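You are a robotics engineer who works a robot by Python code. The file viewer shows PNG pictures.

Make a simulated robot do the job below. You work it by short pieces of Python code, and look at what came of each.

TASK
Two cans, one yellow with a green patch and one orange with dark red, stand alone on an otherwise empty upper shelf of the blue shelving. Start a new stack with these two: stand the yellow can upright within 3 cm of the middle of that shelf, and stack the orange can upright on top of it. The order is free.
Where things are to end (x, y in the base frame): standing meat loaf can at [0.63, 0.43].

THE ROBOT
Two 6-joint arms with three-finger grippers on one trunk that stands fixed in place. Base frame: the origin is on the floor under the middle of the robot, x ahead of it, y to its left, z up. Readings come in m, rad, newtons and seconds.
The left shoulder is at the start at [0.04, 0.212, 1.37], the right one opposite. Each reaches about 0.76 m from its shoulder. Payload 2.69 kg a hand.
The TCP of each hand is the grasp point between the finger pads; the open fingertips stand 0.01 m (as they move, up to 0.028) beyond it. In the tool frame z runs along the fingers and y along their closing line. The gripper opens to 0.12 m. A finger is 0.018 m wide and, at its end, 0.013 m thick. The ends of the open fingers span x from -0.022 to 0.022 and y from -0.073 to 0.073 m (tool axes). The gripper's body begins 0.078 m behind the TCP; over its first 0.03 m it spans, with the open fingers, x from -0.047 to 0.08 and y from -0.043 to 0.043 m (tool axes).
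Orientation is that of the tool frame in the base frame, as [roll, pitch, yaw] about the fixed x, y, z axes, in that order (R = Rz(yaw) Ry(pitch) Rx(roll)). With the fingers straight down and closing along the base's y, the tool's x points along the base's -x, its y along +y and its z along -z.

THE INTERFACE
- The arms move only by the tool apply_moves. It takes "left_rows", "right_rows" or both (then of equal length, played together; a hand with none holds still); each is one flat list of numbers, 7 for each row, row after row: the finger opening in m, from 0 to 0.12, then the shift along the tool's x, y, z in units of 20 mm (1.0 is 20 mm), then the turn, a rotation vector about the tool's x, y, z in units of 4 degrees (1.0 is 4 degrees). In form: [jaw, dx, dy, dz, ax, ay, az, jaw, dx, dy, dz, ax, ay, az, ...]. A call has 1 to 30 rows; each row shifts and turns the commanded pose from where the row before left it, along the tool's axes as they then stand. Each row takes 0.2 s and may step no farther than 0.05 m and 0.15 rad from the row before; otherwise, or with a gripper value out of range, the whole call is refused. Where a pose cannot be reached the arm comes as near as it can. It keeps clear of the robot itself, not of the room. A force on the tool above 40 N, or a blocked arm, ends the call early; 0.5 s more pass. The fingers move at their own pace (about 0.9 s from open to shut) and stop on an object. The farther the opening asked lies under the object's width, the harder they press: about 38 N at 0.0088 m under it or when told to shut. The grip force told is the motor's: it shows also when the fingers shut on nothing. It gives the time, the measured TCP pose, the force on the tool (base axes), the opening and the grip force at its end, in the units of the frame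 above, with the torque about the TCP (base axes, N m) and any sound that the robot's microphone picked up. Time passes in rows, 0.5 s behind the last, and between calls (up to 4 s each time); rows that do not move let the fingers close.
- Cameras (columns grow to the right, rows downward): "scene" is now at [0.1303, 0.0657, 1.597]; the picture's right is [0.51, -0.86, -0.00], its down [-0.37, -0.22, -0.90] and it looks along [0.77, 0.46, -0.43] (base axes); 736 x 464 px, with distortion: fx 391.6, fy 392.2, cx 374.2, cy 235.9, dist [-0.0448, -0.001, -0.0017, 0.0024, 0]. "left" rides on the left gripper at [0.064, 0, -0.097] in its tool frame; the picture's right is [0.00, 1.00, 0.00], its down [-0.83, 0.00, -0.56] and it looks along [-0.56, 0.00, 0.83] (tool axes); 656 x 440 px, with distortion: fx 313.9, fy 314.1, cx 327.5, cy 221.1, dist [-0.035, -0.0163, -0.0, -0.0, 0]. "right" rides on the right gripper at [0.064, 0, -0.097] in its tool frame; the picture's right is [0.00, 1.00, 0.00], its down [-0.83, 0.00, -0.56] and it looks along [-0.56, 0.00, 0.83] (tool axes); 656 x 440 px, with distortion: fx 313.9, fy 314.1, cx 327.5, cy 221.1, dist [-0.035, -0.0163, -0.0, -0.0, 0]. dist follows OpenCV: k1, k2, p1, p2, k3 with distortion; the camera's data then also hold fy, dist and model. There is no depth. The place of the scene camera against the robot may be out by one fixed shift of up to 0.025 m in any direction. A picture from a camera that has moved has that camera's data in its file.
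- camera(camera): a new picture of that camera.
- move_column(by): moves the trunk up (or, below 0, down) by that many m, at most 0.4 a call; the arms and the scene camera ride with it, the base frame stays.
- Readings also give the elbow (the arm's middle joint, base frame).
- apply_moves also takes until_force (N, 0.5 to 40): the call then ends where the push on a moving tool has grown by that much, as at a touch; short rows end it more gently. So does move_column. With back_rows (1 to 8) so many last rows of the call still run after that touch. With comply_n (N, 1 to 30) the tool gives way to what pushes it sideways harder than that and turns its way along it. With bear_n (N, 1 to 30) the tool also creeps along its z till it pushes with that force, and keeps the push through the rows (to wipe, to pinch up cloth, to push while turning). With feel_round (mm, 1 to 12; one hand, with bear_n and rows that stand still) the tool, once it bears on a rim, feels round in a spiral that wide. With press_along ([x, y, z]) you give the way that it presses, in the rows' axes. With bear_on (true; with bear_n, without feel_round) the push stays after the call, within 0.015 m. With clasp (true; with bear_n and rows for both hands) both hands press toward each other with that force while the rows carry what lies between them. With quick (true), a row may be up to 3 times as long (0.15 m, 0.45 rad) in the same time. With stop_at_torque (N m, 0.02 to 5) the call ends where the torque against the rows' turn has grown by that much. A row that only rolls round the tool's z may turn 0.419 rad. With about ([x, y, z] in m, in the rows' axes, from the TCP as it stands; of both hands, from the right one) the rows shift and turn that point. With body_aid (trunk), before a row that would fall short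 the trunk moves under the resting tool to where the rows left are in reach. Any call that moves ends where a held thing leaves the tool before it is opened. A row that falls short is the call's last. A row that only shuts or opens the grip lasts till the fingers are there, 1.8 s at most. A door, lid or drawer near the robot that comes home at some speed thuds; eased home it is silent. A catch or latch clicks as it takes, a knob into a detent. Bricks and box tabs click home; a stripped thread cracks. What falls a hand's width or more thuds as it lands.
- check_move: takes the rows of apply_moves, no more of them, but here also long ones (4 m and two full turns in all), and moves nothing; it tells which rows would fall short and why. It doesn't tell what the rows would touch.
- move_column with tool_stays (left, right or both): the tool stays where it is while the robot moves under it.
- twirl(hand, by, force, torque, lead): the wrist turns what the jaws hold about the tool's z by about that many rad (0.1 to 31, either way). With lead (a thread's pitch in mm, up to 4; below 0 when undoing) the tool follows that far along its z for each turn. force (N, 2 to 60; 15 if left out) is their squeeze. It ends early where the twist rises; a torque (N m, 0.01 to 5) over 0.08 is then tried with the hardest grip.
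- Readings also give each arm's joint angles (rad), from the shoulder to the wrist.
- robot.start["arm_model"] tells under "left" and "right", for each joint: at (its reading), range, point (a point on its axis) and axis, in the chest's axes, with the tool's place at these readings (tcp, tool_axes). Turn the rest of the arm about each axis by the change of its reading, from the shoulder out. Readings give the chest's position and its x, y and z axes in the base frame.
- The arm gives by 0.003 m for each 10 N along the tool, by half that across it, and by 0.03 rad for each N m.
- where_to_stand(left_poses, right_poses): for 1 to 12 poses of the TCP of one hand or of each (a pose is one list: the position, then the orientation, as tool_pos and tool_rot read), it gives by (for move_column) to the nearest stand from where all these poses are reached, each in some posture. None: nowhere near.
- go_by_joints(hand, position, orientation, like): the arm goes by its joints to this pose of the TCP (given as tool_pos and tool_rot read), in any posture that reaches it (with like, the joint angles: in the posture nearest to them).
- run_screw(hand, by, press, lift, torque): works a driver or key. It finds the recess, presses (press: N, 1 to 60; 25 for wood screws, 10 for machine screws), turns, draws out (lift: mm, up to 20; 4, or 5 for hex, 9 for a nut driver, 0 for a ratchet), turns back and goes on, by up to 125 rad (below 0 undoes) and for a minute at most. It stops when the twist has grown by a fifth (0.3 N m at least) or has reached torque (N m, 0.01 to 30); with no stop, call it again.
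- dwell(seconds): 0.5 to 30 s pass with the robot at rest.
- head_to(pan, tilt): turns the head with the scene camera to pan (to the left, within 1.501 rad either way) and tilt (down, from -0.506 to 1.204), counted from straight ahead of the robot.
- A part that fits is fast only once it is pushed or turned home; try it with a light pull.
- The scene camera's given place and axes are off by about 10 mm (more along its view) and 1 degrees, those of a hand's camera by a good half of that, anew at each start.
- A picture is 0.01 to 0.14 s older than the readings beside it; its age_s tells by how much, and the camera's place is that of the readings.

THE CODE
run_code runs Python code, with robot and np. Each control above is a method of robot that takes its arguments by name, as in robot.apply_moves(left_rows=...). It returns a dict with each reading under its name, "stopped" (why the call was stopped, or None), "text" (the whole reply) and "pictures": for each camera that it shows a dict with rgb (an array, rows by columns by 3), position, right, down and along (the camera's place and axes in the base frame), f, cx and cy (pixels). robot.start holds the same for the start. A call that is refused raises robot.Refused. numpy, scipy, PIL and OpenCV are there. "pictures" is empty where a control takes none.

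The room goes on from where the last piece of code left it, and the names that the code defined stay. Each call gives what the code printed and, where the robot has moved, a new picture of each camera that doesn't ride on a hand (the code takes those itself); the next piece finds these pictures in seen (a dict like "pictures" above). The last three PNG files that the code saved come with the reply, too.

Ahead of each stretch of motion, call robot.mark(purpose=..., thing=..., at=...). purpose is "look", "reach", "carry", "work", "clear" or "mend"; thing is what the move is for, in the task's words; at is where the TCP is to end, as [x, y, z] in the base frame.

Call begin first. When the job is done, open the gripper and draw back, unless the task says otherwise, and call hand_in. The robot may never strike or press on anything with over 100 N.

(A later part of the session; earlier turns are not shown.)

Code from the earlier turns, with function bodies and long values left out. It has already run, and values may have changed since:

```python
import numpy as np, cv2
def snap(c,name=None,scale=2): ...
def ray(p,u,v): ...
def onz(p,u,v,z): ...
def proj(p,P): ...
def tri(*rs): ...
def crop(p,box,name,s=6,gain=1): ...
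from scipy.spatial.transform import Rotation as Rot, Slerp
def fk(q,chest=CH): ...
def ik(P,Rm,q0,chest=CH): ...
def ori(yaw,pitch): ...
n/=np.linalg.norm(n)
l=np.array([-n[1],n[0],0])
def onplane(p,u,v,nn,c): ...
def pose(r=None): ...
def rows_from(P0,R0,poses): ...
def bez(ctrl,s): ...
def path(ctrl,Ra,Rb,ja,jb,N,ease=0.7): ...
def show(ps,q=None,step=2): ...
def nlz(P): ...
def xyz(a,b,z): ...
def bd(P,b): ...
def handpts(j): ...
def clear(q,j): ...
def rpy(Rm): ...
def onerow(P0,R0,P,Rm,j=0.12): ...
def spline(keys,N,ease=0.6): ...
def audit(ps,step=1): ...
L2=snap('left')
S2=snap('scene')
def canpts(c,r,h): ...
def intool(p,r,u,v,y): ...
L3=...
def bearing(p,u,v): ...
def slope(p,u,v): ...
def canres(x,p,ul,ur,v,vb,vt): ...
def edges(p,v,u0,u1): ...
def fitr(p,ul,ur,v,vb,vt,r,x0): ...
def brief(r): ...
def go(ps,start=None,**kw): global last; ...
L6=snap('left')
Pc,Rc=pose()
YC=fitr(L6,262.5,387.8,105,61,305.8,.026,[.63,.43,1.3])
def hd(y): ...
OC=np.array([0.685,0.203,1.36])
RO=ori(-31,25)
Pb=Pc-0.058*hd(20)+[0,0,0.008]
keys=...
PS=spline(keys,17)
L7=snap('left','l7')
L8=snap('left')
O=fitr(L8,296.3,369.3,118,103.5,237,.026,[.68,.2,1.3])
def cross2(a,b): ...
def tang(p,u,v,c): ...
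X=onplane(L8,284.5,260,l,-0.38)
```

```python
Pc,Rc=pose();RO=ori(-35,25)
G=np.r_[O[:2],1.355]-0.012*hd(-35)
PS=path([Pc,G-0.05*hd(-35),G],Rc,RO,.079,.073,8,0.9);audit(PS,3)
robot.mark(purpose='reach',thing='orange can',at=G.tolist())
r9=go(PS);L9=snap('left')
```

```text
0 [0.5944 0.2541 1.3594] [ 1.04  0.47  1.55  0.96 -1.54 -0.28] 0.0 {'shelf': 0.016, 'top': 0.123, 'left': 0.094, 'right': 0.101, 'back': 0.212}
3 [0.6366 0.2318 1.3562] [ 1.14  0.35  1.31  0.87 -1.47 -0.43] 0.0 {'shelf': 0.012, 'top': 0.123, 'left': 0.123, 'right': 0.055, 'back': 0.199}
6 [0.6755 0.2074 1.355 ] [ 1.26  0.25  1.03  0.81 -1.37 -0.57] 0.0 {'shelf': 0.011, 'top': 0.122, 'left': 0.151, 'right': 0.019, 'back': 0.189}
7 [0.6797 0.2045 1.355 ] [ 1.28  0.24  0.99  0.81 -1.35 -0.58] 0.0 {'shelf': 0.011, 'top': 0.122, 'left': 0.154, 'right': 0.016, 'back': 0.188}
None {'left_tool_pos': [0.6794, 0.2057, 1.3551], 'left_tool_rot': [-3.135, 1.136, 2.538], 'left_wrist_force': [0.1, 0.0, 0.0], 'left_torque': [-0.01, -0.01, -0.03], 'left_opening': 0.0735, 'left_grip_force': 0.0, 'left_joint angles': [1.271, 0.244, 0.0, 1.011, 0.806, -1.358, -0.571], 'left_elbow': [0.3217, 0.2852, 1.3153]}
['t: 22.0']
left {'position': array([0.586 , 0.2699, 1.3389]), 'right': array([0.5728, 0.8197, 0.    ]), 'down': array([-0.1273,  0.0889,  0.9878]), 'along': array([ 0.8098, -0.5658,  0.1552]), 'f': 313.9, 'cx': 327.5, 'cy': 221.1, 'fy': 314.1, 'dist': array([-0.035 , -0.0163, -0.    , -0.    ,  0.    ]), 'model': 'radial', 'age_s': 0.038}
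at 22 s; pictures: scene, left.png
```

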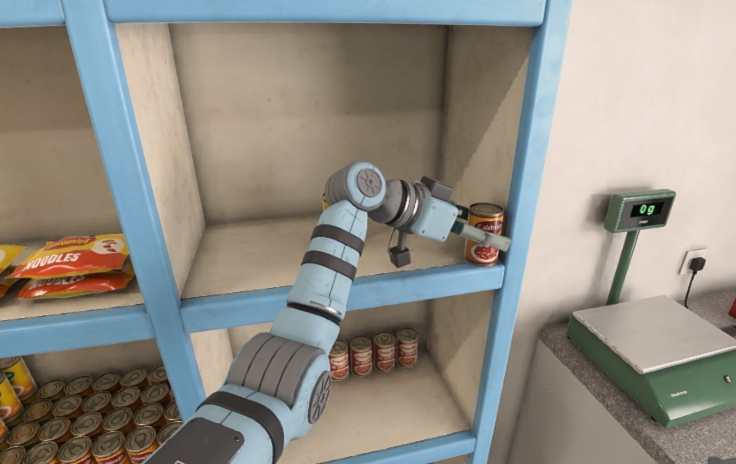

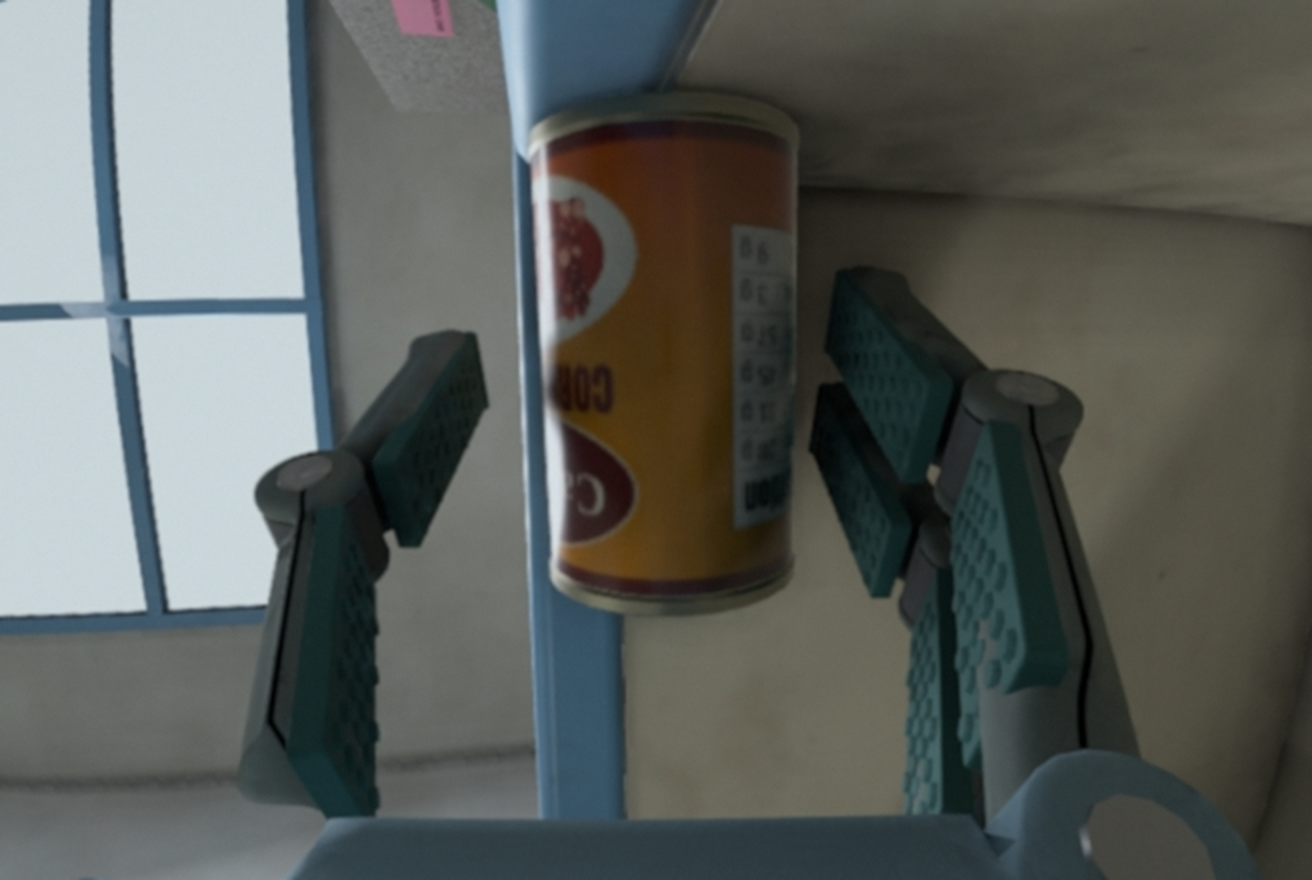

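```python
Pc,Rc=pose();G=Pc+0.0025*Rc[:,1]
r10=go([(G,Rc,.064),(G,Rc,.04),(G,Rc,.04)]);L10=snap('left')
```

```text
None {'left_tool_pos': [0.6821, 0.2078, 1.3549], 'left_tool_rot': [3.136, 1.138, 2.529], 'left_wrist_force': [-0.1, 0.6, 0.0], 'left_mean force': [-0.48, 0.27, 0.22], 'left_torque': [-0.01, 0.0, -0.01], 'left_opening': 0.0532, 'left_grip_force': 37.5, 'left_joint angles': [1.276, 0.248, 0.0, 0.993, 0.81, -1.349, -0.586], 'left_elbow': [0.3209, 0.2846, 1.3139]}
['t: 23.1']
left {'position': array([0.5884, 0.2727, 1.3376]), 'right': array([0.5722, 0.8201, 0.0073]), 'down': array([-0.132 ,  0.0832,  0.9878]), 'along': array([ 0.8094, -0.5661,  0.1558]), 'f': 313.9, 'cx': 327.5, 'cy': 221.1, 'fy': 314.1, 'dist': array([-0.035 , -0.0163, -0.    , -0.    ,  0.    ]), 'model': 'radial', 'age_s': 0.032}
at 23 s; pictures: scene, left.png
```

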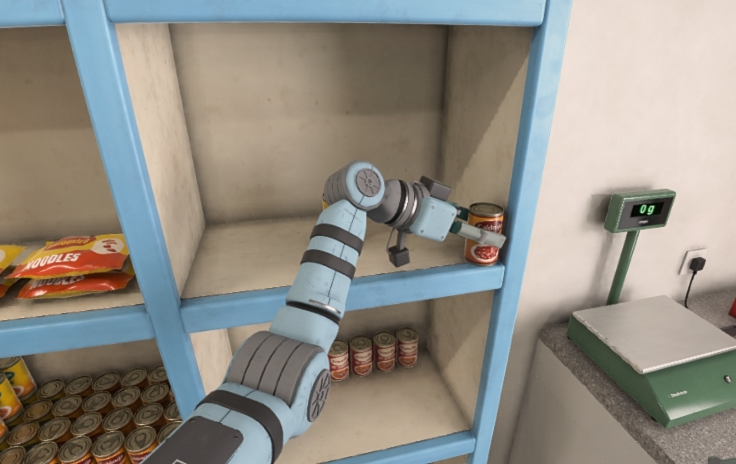

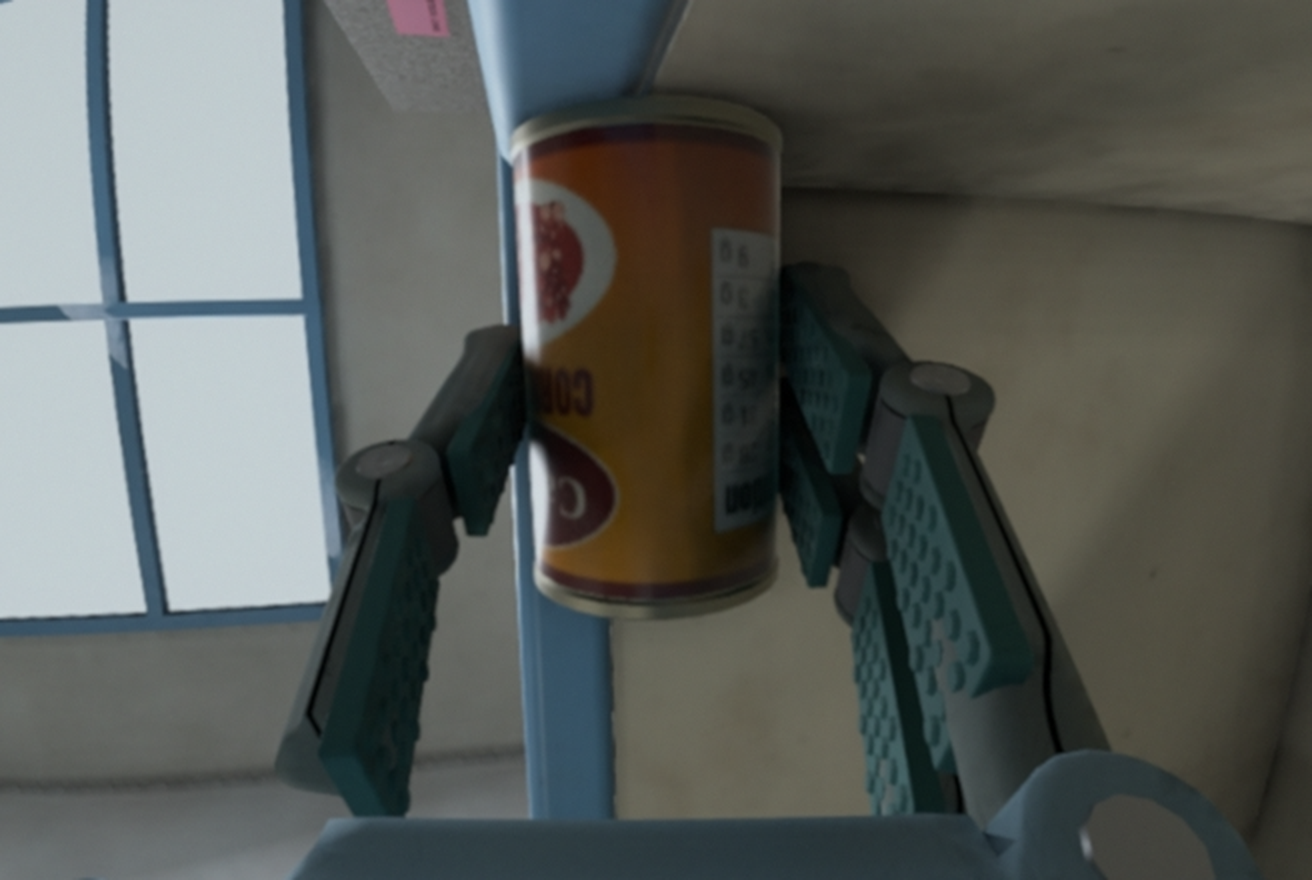

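```python
Pc,Rc=pose()
OH=fitr(L10,257,390.3,92,47.5,309.5,.026,[.68,.2,1.3]);off=Rc.T@(OH[:3]-Pc);print(OH,off)
RS=Rot.from_euler('z',53,degrees=True).as_matrix()@Rc
YT=np.array([0.632,0.4315,1.385])
TS=YT-RS@off;print(TS)
PS=path([Pc,Pc+[-0.045,0.035,0.04],(0.60,0.31,1.475),TS+[-0.008,-0.04,0.025],TS+[0,0,0.012]],Rc,RS,.04,.04,18,0.85);audit(PS,2)
print([(round(float(np.linalg.norm((P+R@off-YT)[:2])),3),round(float((P+R@off-YT)[2]),3)) for P,R,j in PS])
robot.mark(purpose='carry',thing='orange can',at=TS.tolist())
r11=go(PS);L11=snap('left')
```

```text
[0.6946 0.1971 1.299  0.0866] [ 0.0438 -0.0018  0.0383]
[0.6159 0.428  1.4409]
0 [0.6792 0.2101 1.3575] [ 1.27  0.25  1.01  0.8  -1.35 -0.57] 0.0 {'shelf': 0.013, 'top': 0.121, 'left': 0.152, 'right': 0.005, 'back': 0.201}
2 [0.6667 0.2215 1.3705] [ 1.24  0.27  1.16  0.75 -1.41 -0.45] 0.0 {'shelf': 0.026, 'top': 0.109, 'left': 0.146, 'right': 0.021, 'back': 0.204}
4 [0.6488 0.2432 1.3931] [ 1.23  0.3   1.31  0.68 -1.49 -0.3 ] 0.0 {'shelf': 0.049, 'top': 0.091, 'left': 0.138, 'right': 0.046, 'back': 0.205}
6 [0.6307 0.2749 1.4204] [ 1.26  0.34  1.42  0.6  -1.58 -0.18] 0.0 {'shelf': 0.076, 'top': 0.072, 'left': 0.126, 'right': 0.08, 'back': 0.193}
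8 [0.6174 0.3137 1.4438] [ 1.3   0.39  1.46  0.51 -1.64 -0.1 ] 0.0 {'shelf': 0.099, 'top': 0.056, 'left': 0.113, 'right': 0.115, 'back': 0.174}
10 [0.6111 0.3535 1.4571] [ 1.33  0.42  1.45  0.41 -1.66 -0.05] 0.0 {'shelf': 0.104, 'top': 0.044, 'left': 0.102, 'right': 0.147, 'back': 0.15}
12 [0.6108 0.3879 1.46  ] [ 1.35  0.43  1.42  0.3  -1.64 -0.02] 0.0 {'shelf': 0.104, 'top': 0.037, 'left': 0.095, 'right': 0.172, 'back': 0.126}
14 [0.6132 0.4123 1.4571] [ 1.35  0.43  1.38  0.21 -1.61  0.01] 0.0 {'shelf': 0.103, 'top': 0.036, 'left': 0.093, 'right': 0.188, 'back': 0.108}
16 [0.6154 0.4254 1.4537] [ 1.35  0.43  1.35  0.14 -1.58  0.03] 0.0 {'shelf': 0.102, 'top': 0.036, 'left': 0.095, 'right': 0.197, 'back': 0.098}
17 [0.6159 0.428  1.4529] [ 1.35  0.42  1.35  0.12 -1.58  0.04] 0.0 {'shelf': 0.102, 'top': 0.036, 'left': 0.095, 'right': 0.198, 'back': 0.096}
[(0.24, -0.083), (0.234, -0.078), (0.225, -0.07), (0.213, -0.06), (0.199, -0.048), (0.182, -0.034), (0.163, -0.021), (0.143, -0.008), (0.122, 0.003), (0.1, 0.011), (0.08, 0.016), (0.061, 0.019), (0.043, 0.019), (0.029, 0.018), (0.017, 0.016), (0.009, 0.014), (0.003, 0.013), (0.0, 0.012)]
stopped in row 8 (left hand): the held thing left the tool; the commanded pose is now the measured one {'left_tool_pos': [0.6214, 0.2906, 1.4339], 'left_tool_rot': [3.139, 1.14, 2.914], 'left_wrist_force': [0.2, 0.0, 0.8], 'left_torque': [-0.02, 0.04, -0.01], 'left_opening': 0.0402, 'left_grip_force': 0.1, 'left_joint angles': [1.271, 0.363, 0.0, 1.461, 0.564, -1.614, -0.127], 'left_elbow': [0.3095, 0.3172, 1.3166]}
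['t: 25.1', 'stopped in row 8 (left hand): the held thing left the tool; the commanded pose is now the measured one']
left {'position': array([0.5108, 0.3163, 1.4159]), 'right': array([0.2245, 0.9745, 0.0046]), 'down': array([-0.1561,  0.0314,  0.9872]), 'along': array([ 0.9619, -0.2223,  0.1592]), 'f': 313.9, 'cx': 327.5, 'cy': 221.1, 'fy': 314.1, 'dist': array([-0.035 , -0.0163, -0.    , -0.    ,  0.    ]), 'model': 'radial', 'age_s': 0.04}
at 25 s; pictures: scene, left.png
```

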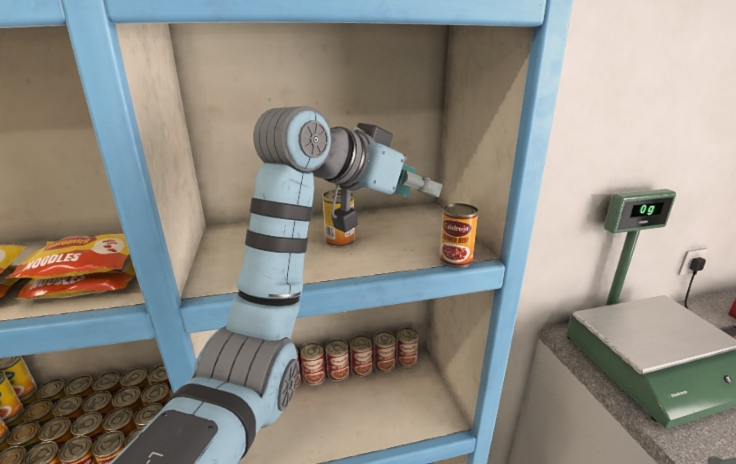

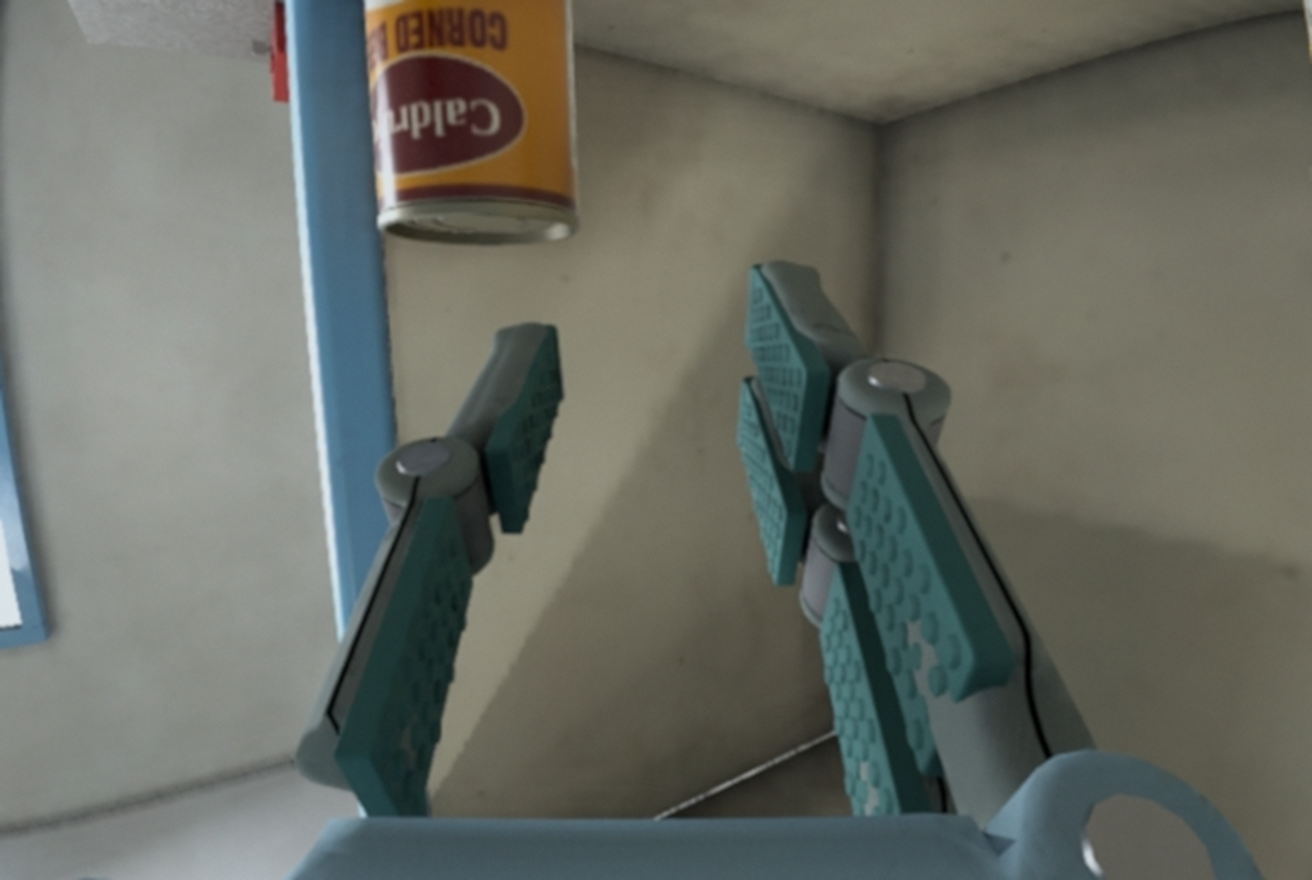

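```python
S11=robot.camera(camera='scene')['pictures']['scene'];L11b=robot.camera(camera='left')['pictures']['left']
crop(S11,(410,185,520,290),'a.png',8);crop(L11b,(165,0,310,135),'b.png',6)
crop(L10,(200,30,460,330),'c.png',4,2.0)
print(edges(L11b,40,180,192),edges(L11b,40,282,292))
o=L11b['position'];h1=bearing(L11b,184.5,40);h2=bearing(L11b,287,40);D=.026/np.sin((h2-h1)/2);hm=(h1+h2)/2
O2=o[:2]+D*np.array([np.cos(hm),np.sin(hm)]);print(O2,D,'top',o[2]+(D-.0265)*slope(L11b,238,105.5),o[2]+(D+.0265)*slope(L11b,238,121.5))
print('scene shift',onz(S11,461,208.5,1.377)-onz(S2,486,208.5,1.377),onz(S2,486,208.5,1.377))
```

```text
{180: -31, 181: -27, 182: -20, 183: -3, 184: 25, 185: 49, 186: 56, 187: 43, 188: 23, 189: 9, 190: 3, 191: 4} {282: 65, 283: 49, 284: 32, 285: 20, 286: 16, 287: 16, 288: 17, 289: 18, 290: 19, 291: 19}
[0.671 0.231] 0.18147705771738057 top 1.3861059610108963 1.3855072077209476
scene shift [-0.0197  0.0331  0.    ] [0.6926 0.2047 1.377 ]
at 25 s; pictures: a.png, b.png, c.png
```

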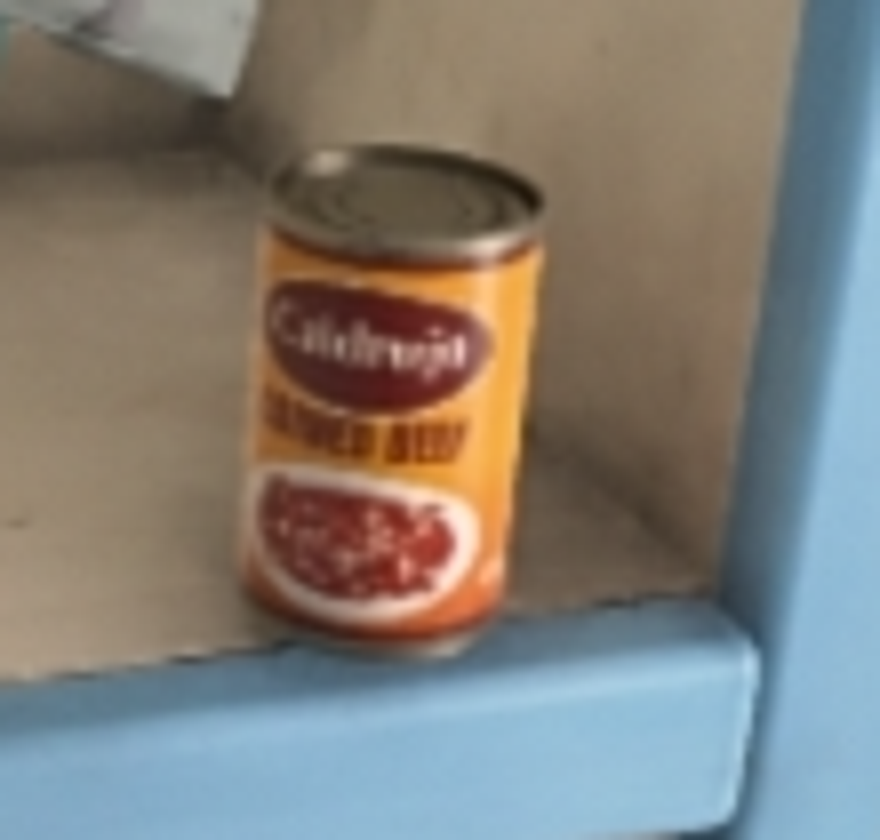

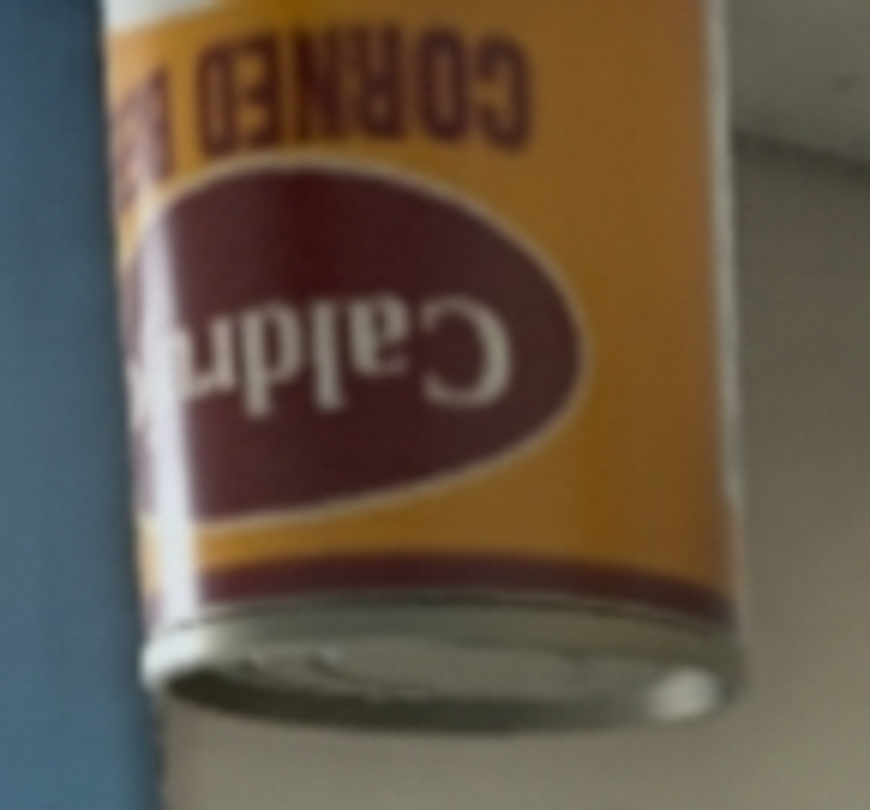

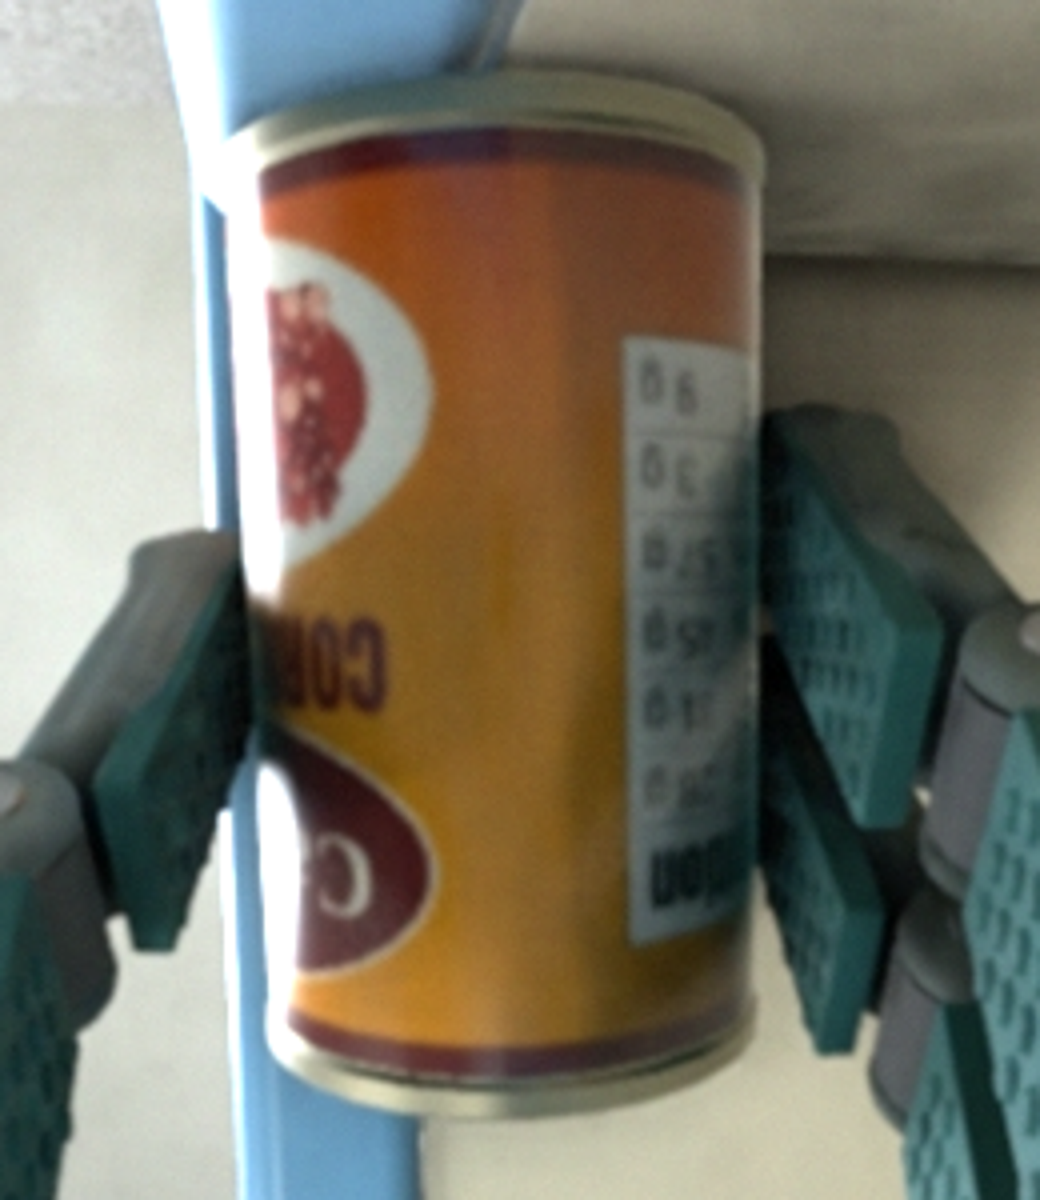

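```python
Pc,Rc=pose();RO=ori(-23,25)
G=np.array([0.672,0.2305,1.352])
PS=path([Pc,G-0.075*hd(-23)+[0,0,0.07],G-0.055*hd(-23)+[0,0,0.015],G],Rc,RO,.08,.08,11,0.8);audit(PS,2)
def fingclear(P,R,j,c,ztop):
    F=np.array([(x,s*y,z) for x in(-.022,0,.022) for s in(-1,1) for y in (j/2,j/2+.013) for z in(.025,0,-.025)])@R.T+P
    return round(float(np.maximum(np.linalg.norm(F[:,:2]-c[:2],axis=1)-.0265,F[:,2]-ztop).min()),3)
fc=[fingclear(P,R,j,G,1.386) for P,R,j in PS];print(fc)
assert min(fc)>0.008
robot.mark(purpose='mend',thing='orange can',at=G.tolist())
r12=go(PS);L12=snap('left')
```

```text
0 [0.6195 0.2873 1.4324] [ 1.27  0.36  1.48  0.57 -1.62 -0.12] 0.0 {'shelf': 0.088, 'top': 0.067, 'left': 0.122, 'right': 0.085, 'back': 0.175}
2 [0.6147 0.2745 1.4222] [ 1.23  0.35  1.53  0.59 -1.63 -0.11] 0.0 {'shelf': 0.078, 'top': 0.079, 'left': 0.127, 'right': 0.08, 'back': 0.187}
4 [0.6179 0.2604 1.4006] [ 1.17  0.34  1.55  0.61 -1.6  -0.13] 0.0 {'shelf': 0.057, 'top': 0.097, 'left': 0.132, 'right': 0.07, 'back': 0.195}
6 [0.6341 0.2478 1.3753] [ 1.13  0.31  1.48  0.62 -1.51 -0.2 ] 0.0 {'shelf': 0.031, 'top': 0.115, 'left': 0.139, 'right': 0.051, 'back': 0.192}
8 [0.657  0.2369 1.358 ] [ 1.14  0.27  1.35  0.62 -1.42 -0.28] 0.0 {'shelf': 0.014, 'top': 0.126, 'left': 0.148, 'right': 0.028, 'back': 0.184}
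10 [0.672  0.2305 1.352 ] [ 1.17  0.25  1.25  0.62 -1.37 -0.34] 0.0 {'shelf': 0.008, 'top': 0.129, 'left': 0.155, 'right': 0.013, 'back': 0.178}
[0.024, 0.026, 0.026, 0.021, 0.02, 0.012, 0.011, 0.012, 0.013, 0.014, 0.013]
None {'left_tool_pos': [0.673, 0.2305, 1.3514], 'left_tool_rot': [-3.137, 1.134, 2.74], 'left_wrist_force': [0.1, 0.1, 0.7], 'left_torque': [0.02, 0.0, -0.01], 'left_opening': 0.0805, 'left_grip_force': 0.1, 'left_joint angles': [1.166, 0.248, 0.0, 1.246, 0.627, -1.365, -0.344], 'left_elbow': [0.312, 0.2847, 1.2836]}
['t: 27.7']
left {'position': array([0.5688, 0.2755, 1.3346]), 'right': array([0.3944, 0.919 , 0.0022]), 'down': array([-0.1422,  0.0586,  0.9881]), 'along': array([ 0.9078, -0.3901,  0.1538]), 'f': 313.9, 'cx': 327.5, 'cy': 221.1, 'fy': 314.1, 'dist': array([-0.035 , -0.0163, -0.    , -0.    ,  0.    ]), 'model': 'radial', 'age_s': 0.044}
at 28 s; pictures: scene, left.png
```

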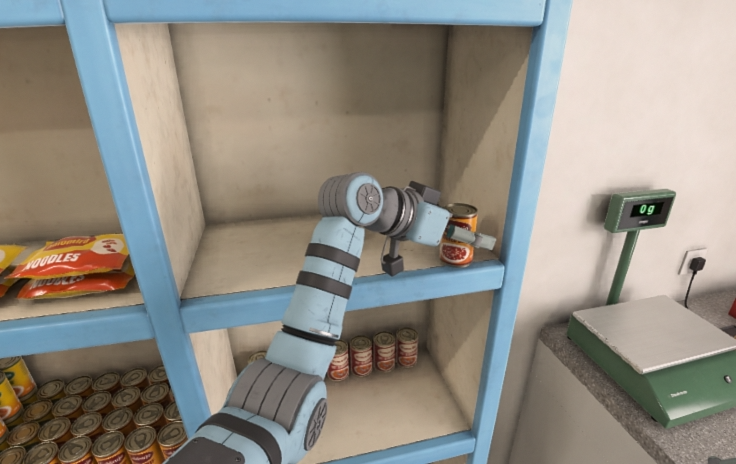

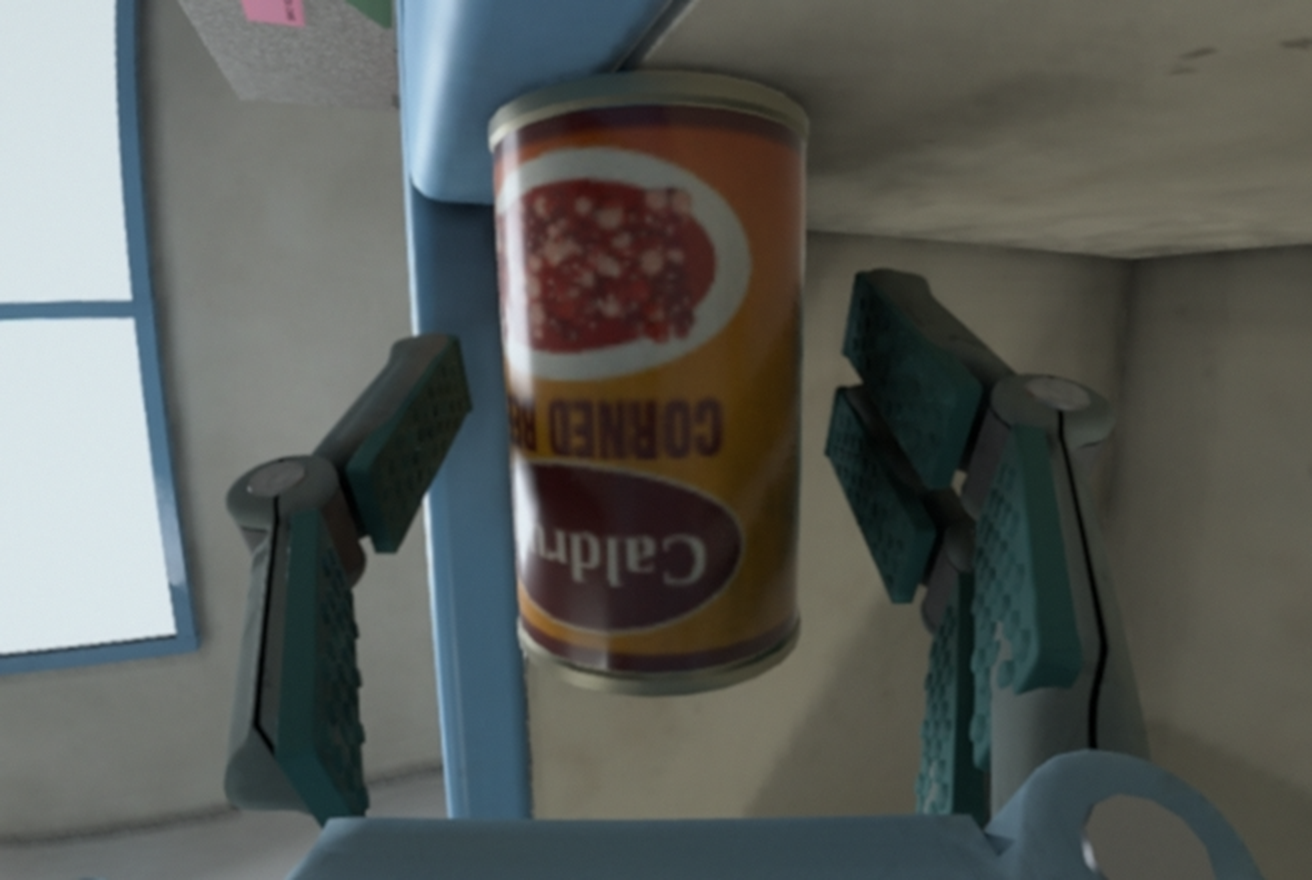

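```python
Pc,Rc=pose()
r13=go([(Pc,Rc,0.0),(Pc,Rc,0.0)]);L13=snap('left','l13')
Pc,Rc=pose();PG=Pc.copy()
E=Pc+[0,0,0.012]+0.006*n+0.006*l
robot.mark(purpose='carry',thing='orange can',at=[0.632,0.4315,1.438])
r14=go(path([Pc,Pc+[0,0,0.008],E],Rc,Rc,0,0,4));L14=snap('left')
```

```text
None {'left_tool_pos': [0.6733, 0.2309, 1.3514], 'left_tool_rot': [-3.133, 1.136, 2.747], 'left_wrist_force': [0.0, -0.1, 0.6], 'left_mean force': [-0.32, -0.16, 0.33], 'left_torque': [-0.01, 0.03, -0.04], 'left_opening': 0.0518, 'left_grip_force': 37.7, 'left_joint angles': [1.166, 0.25, 0.0, 1.246, 0.628, -1.365, -0.34], 'left_elbow': [0.312, 0.2847, 1.2836]}
['t: 29.3']
left {'position': array([0.5673, 0.2759, 1.3348]), 'right': array([0.3946, 0.9188, 0.0008]), 'down': array([-0.1418,  0.06  ,  0.9881]), 'along': array([ 0.9079, -0.3899,  0.1539]), 'f': 313.9, 'cx': 327.5, 'cy': 221.1, 'fy': 314.1, 'dist': array([-0.035 , -0.0163, -0.    , -0.    ,  0.    ]), 'model': 'radial', 'age_s': 0.036}
None {'left_tool_pos': [0.6742, 0.2397, 1.3638], 'left_tool_rot': [-3.133, 1.135, 2.745], 'left_wrist_force': [1.1, -0.3, -1.9], 'left_torque': [0.02, 0.03, -0.02], 'left_opening': 0.0518, 'left_grip_force': 37.9, 'left_joint angles': [1.206, 0.265, 0.0, 1.21, 0.644, -1.377, -0.353], 'left_elbow': [0.315, 0.2883, 1.2926]}
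['t: 30.4']
left {'position': array([0.5679, 0.2839, 1.3467]), 'right': array([0.3958, 0.9183, 0.0003]), 'down': array([-0.1409,  0.0605,  0.9882]), 'along': array([ 0.9074, -0.3912,  0.1533]), 'f': 313.9, 'cx': 327.5, 'cy': 221.1, 'fy': 314.1, 'dist': array([-0.035 , -0.0163, -0.    , -0.    ,  0.    ]), 'model': 'radial', 'age_s': 0.03}
at 30 s; pictures: scene, l13.png, left.png
```

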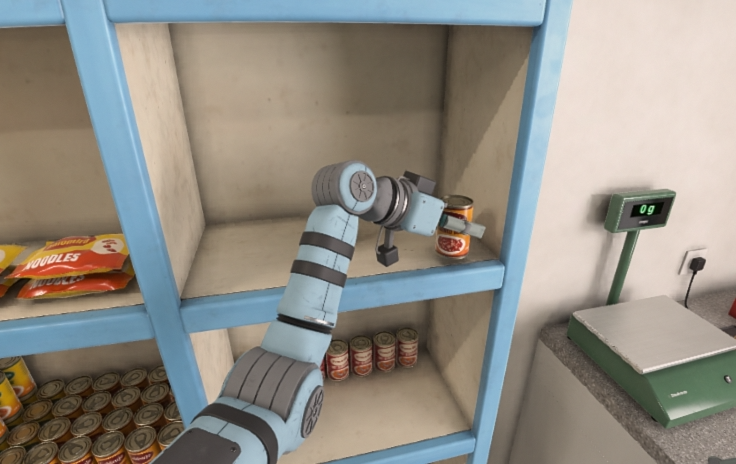

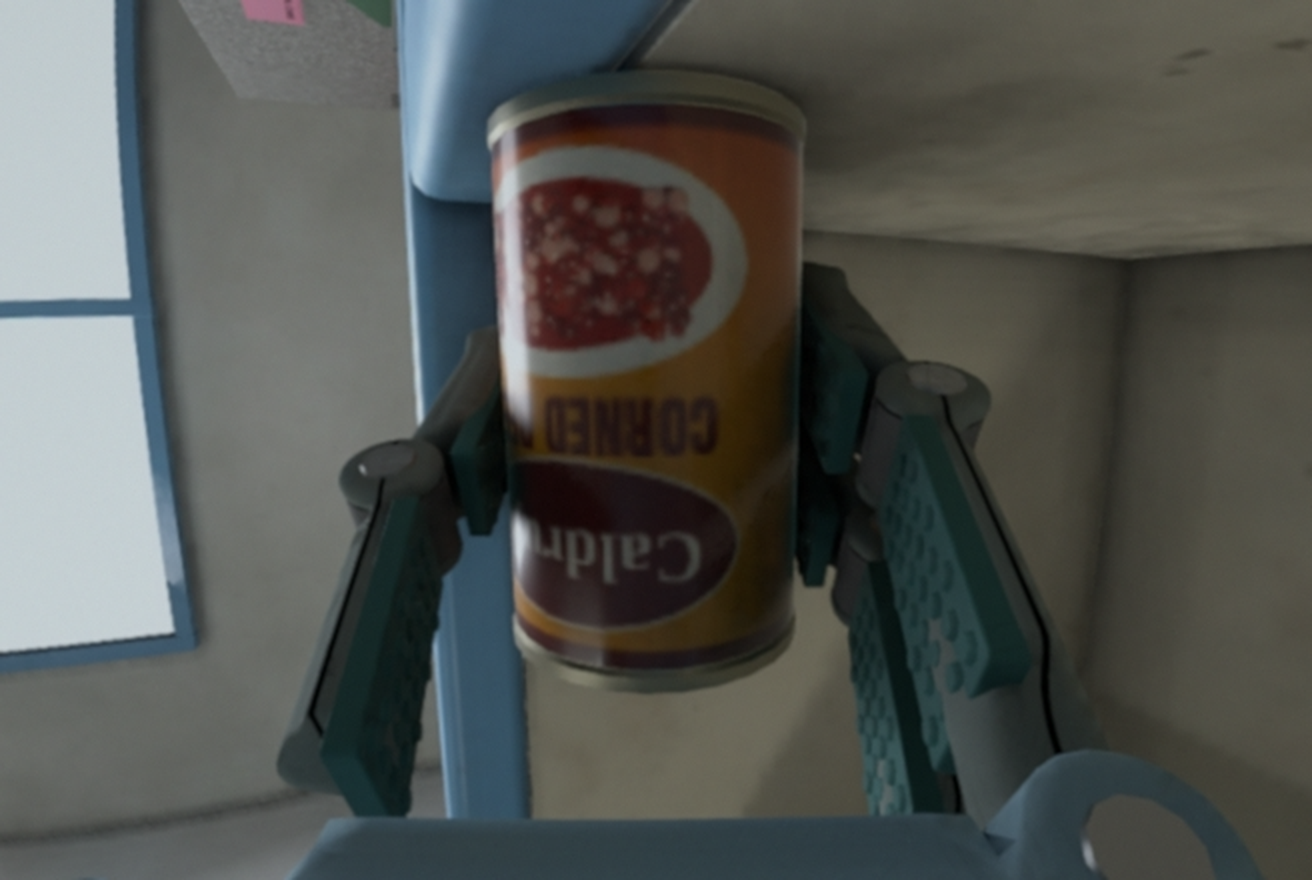

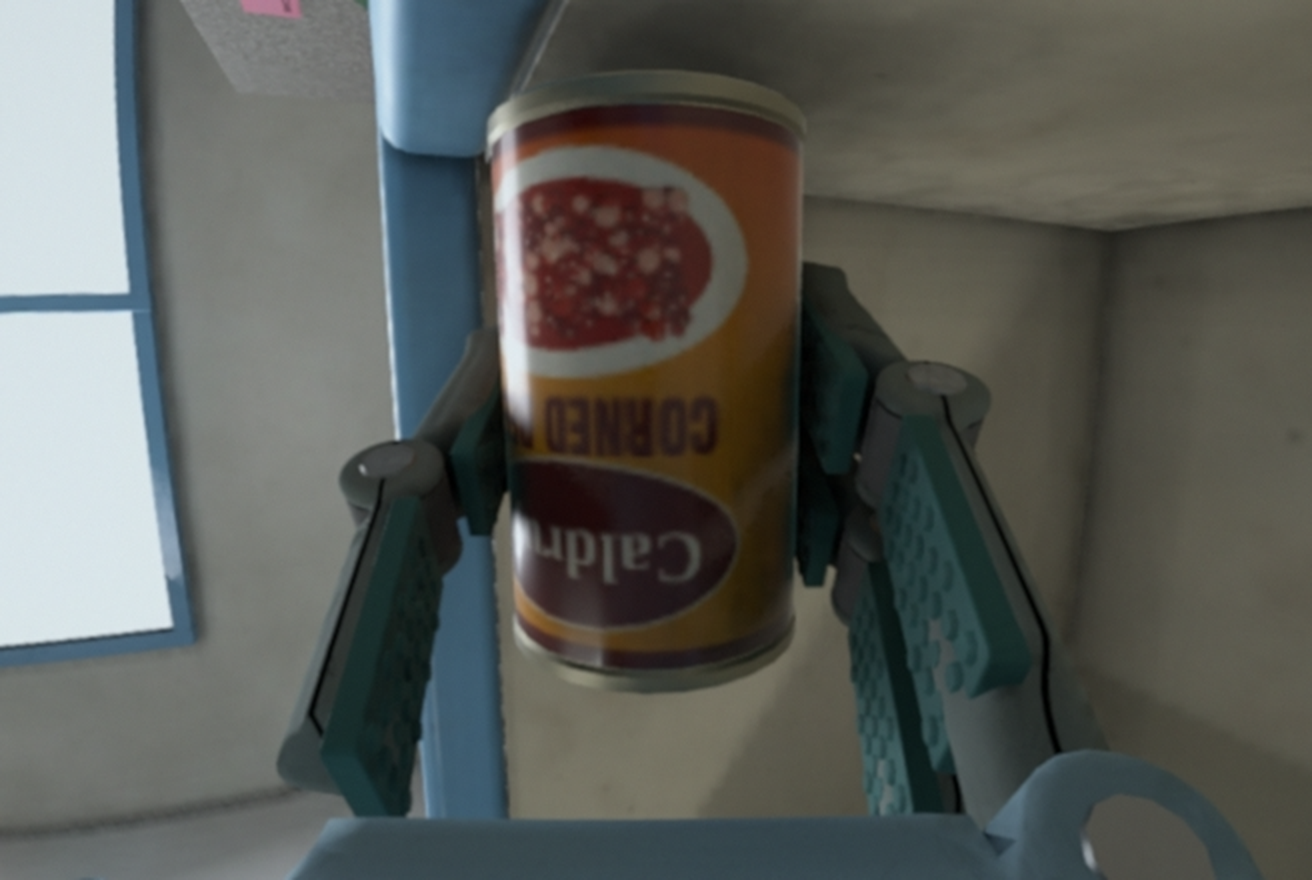

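```python
Pc,Rc=pose()
OH=fitr(L14,245.5,401.5,85,34.5,345.5,.026,[.68,.24,1.31]);off=Rc.T@(OH[:3]-Pc);print(OH,off)
ax=np.array([0,0,1])+np.radians(0.7)*Rc[:,1]+np.radians(0.4)*hd(-23);ax/=np.linalg.norm(ax)
RS=(Rot.from_euler('z',38,degrees=True)*Rot.from_rotvec(np.cross(ax,[0,0,1]))).as_matrix()@Rc
TS=YT-RS@off;print(TS)
PS=path([Pc,Pc+[-0.008,0.04,0.015],(0.655,0.32,1.47),TS+[0.008,-0.045,0.025],TS+[0,0,0.011]],Rc,RS,0,0,18,0.85);audit(PS,3)
g=[(round(float(np.linalg.norm((P+R@off-YT)[:2])),3),round(float((P+R@off-YT)[2]),3)) for P,R,j in PS];print(g)
assert all(d>0.075 or h>0.009 for d,h in g)
robot.mark(purpose='carry',thing='orange can',at=TS.tolist())
r15=go(PS);L15=snap('left');S15=robot.camera(camera='scene')['pictures']['scene'];crop(S15,(285,120,405,260),'a.png',7)
```

```text
[0.6706 0.2382 1.3113 0.0863] [ 0.0487 -0.0026  0.0197]
[0.6338 0.4342 1.4375]
0 [0.6737 0.2422 1.3649] [ 1.21  0.27  1.2   0.64 -1.37 -0.35] 0.0 {'shelf': 0.021, 'top': 0.115, 'left': 0.147, 'right': 0.035, 'back': 0.203}
3 [0.6693 0.2625 1.3794] [ 1.23  0.29  1.25  0.58 -1.4  -0.28] 0.0 {'shelf': 0.035, 'top': 0.102, 'left': 0.141, 'right': 0.053, 'back': 0.192}
6 [0.6612 0.2985 1.4138] [ 1.29  0.32  1.27  0.47 -1.46 -0.19] 0.0 {'shelf': 0.07, 'top': 0.07, 'left': 0.132, 'right': 0.085, 'back': 0.17}
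9 [0.6508 0.3459 1.446 ] [ 1.38  0.36  1.25  0.36 -1.5  -0.13] 0.0 {'shelf': 0.101, 'top': 0.039, 'left': 0.116, 'right': 0.127, 'back': 0.141}
12 [0.6413 0.3935 1.4556] [ 1.4   0.4   1.23  0.27 -1.5  -0.08] 0.0 {'shelf': 0.107, 'top': 0.028, 'left': 0.099, 'right': 0.17, 'back': 0.113}
15 [0.6353 0.4256 1.451 ] [ 1.39  0.43  1.23  0.21 -1.49 -0.04] 0.0 {'shelf': 0.102, 'top': 0.031, 'left': 0.088, 'right': 0.199, 'back': 0.094}
17 [0.6338 0.4342 1.4485] [ 1.38  0.44  1.23  0.19 -1.48 -0.02] 0.0 {'shelf': 0.101, 'top': 0.033, 'left': 0.086, 'right': 0.207, 'back': 0.089}
[(0.195, -0.073), (0.19, -0.07), (0.183, -0.065), (0.174, -0.058), (0.164, -0.048), (0.151, -0.036), (0.138, -0.024), (0.122, -0.011), (0.106, -0.0), (0.089, 0.009), (0.072, 0.014), (0.056, 0.017), (0.041, 0.018), (0.028, 0.017), (0.017, 0.015), (0.009, 0.013), (0.003, 0.012), (0.0, 0.011)]
None {'left_tool_pos': [0.6314, 0.433, 1.4496], 'left_tool_rot': [3.125, 1.144, -2.892], 'left_wrist_force': [-0.9, 0.2, -1.4], 'left_torque': [0.0, -0.02, 0.0], 'left_opening': 0.0518, 'left_grip_force': 37.6, 'left_joint angles': [1.367, 0.442, 0.0, 1.262, 0.188, -1.496, -0.01], 'left_elbow': [0.3041, 0.3326, 1.3423]}
['t: 35.0']
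left {'position': array([0.5207, 0.4022, 1.4303]), 'right': array([-0.2584,  0.966 ,  0.0104]), 'down': array([-0.153 , -0.0515,  0.9869]), 'along': array([0.9539, 0.2534, 0.1611]), 'f': 313.9, 'cx': 327.5, 'cy': 221.1, 'fy': 314.1, 'dist': array([-0.035 , -0.0163, -0.    , -0.    ,  0.    ]), 'model': 'radial', 'age_s': 0.042}
at 35 s; pictures: scene, left.png, a.png
```

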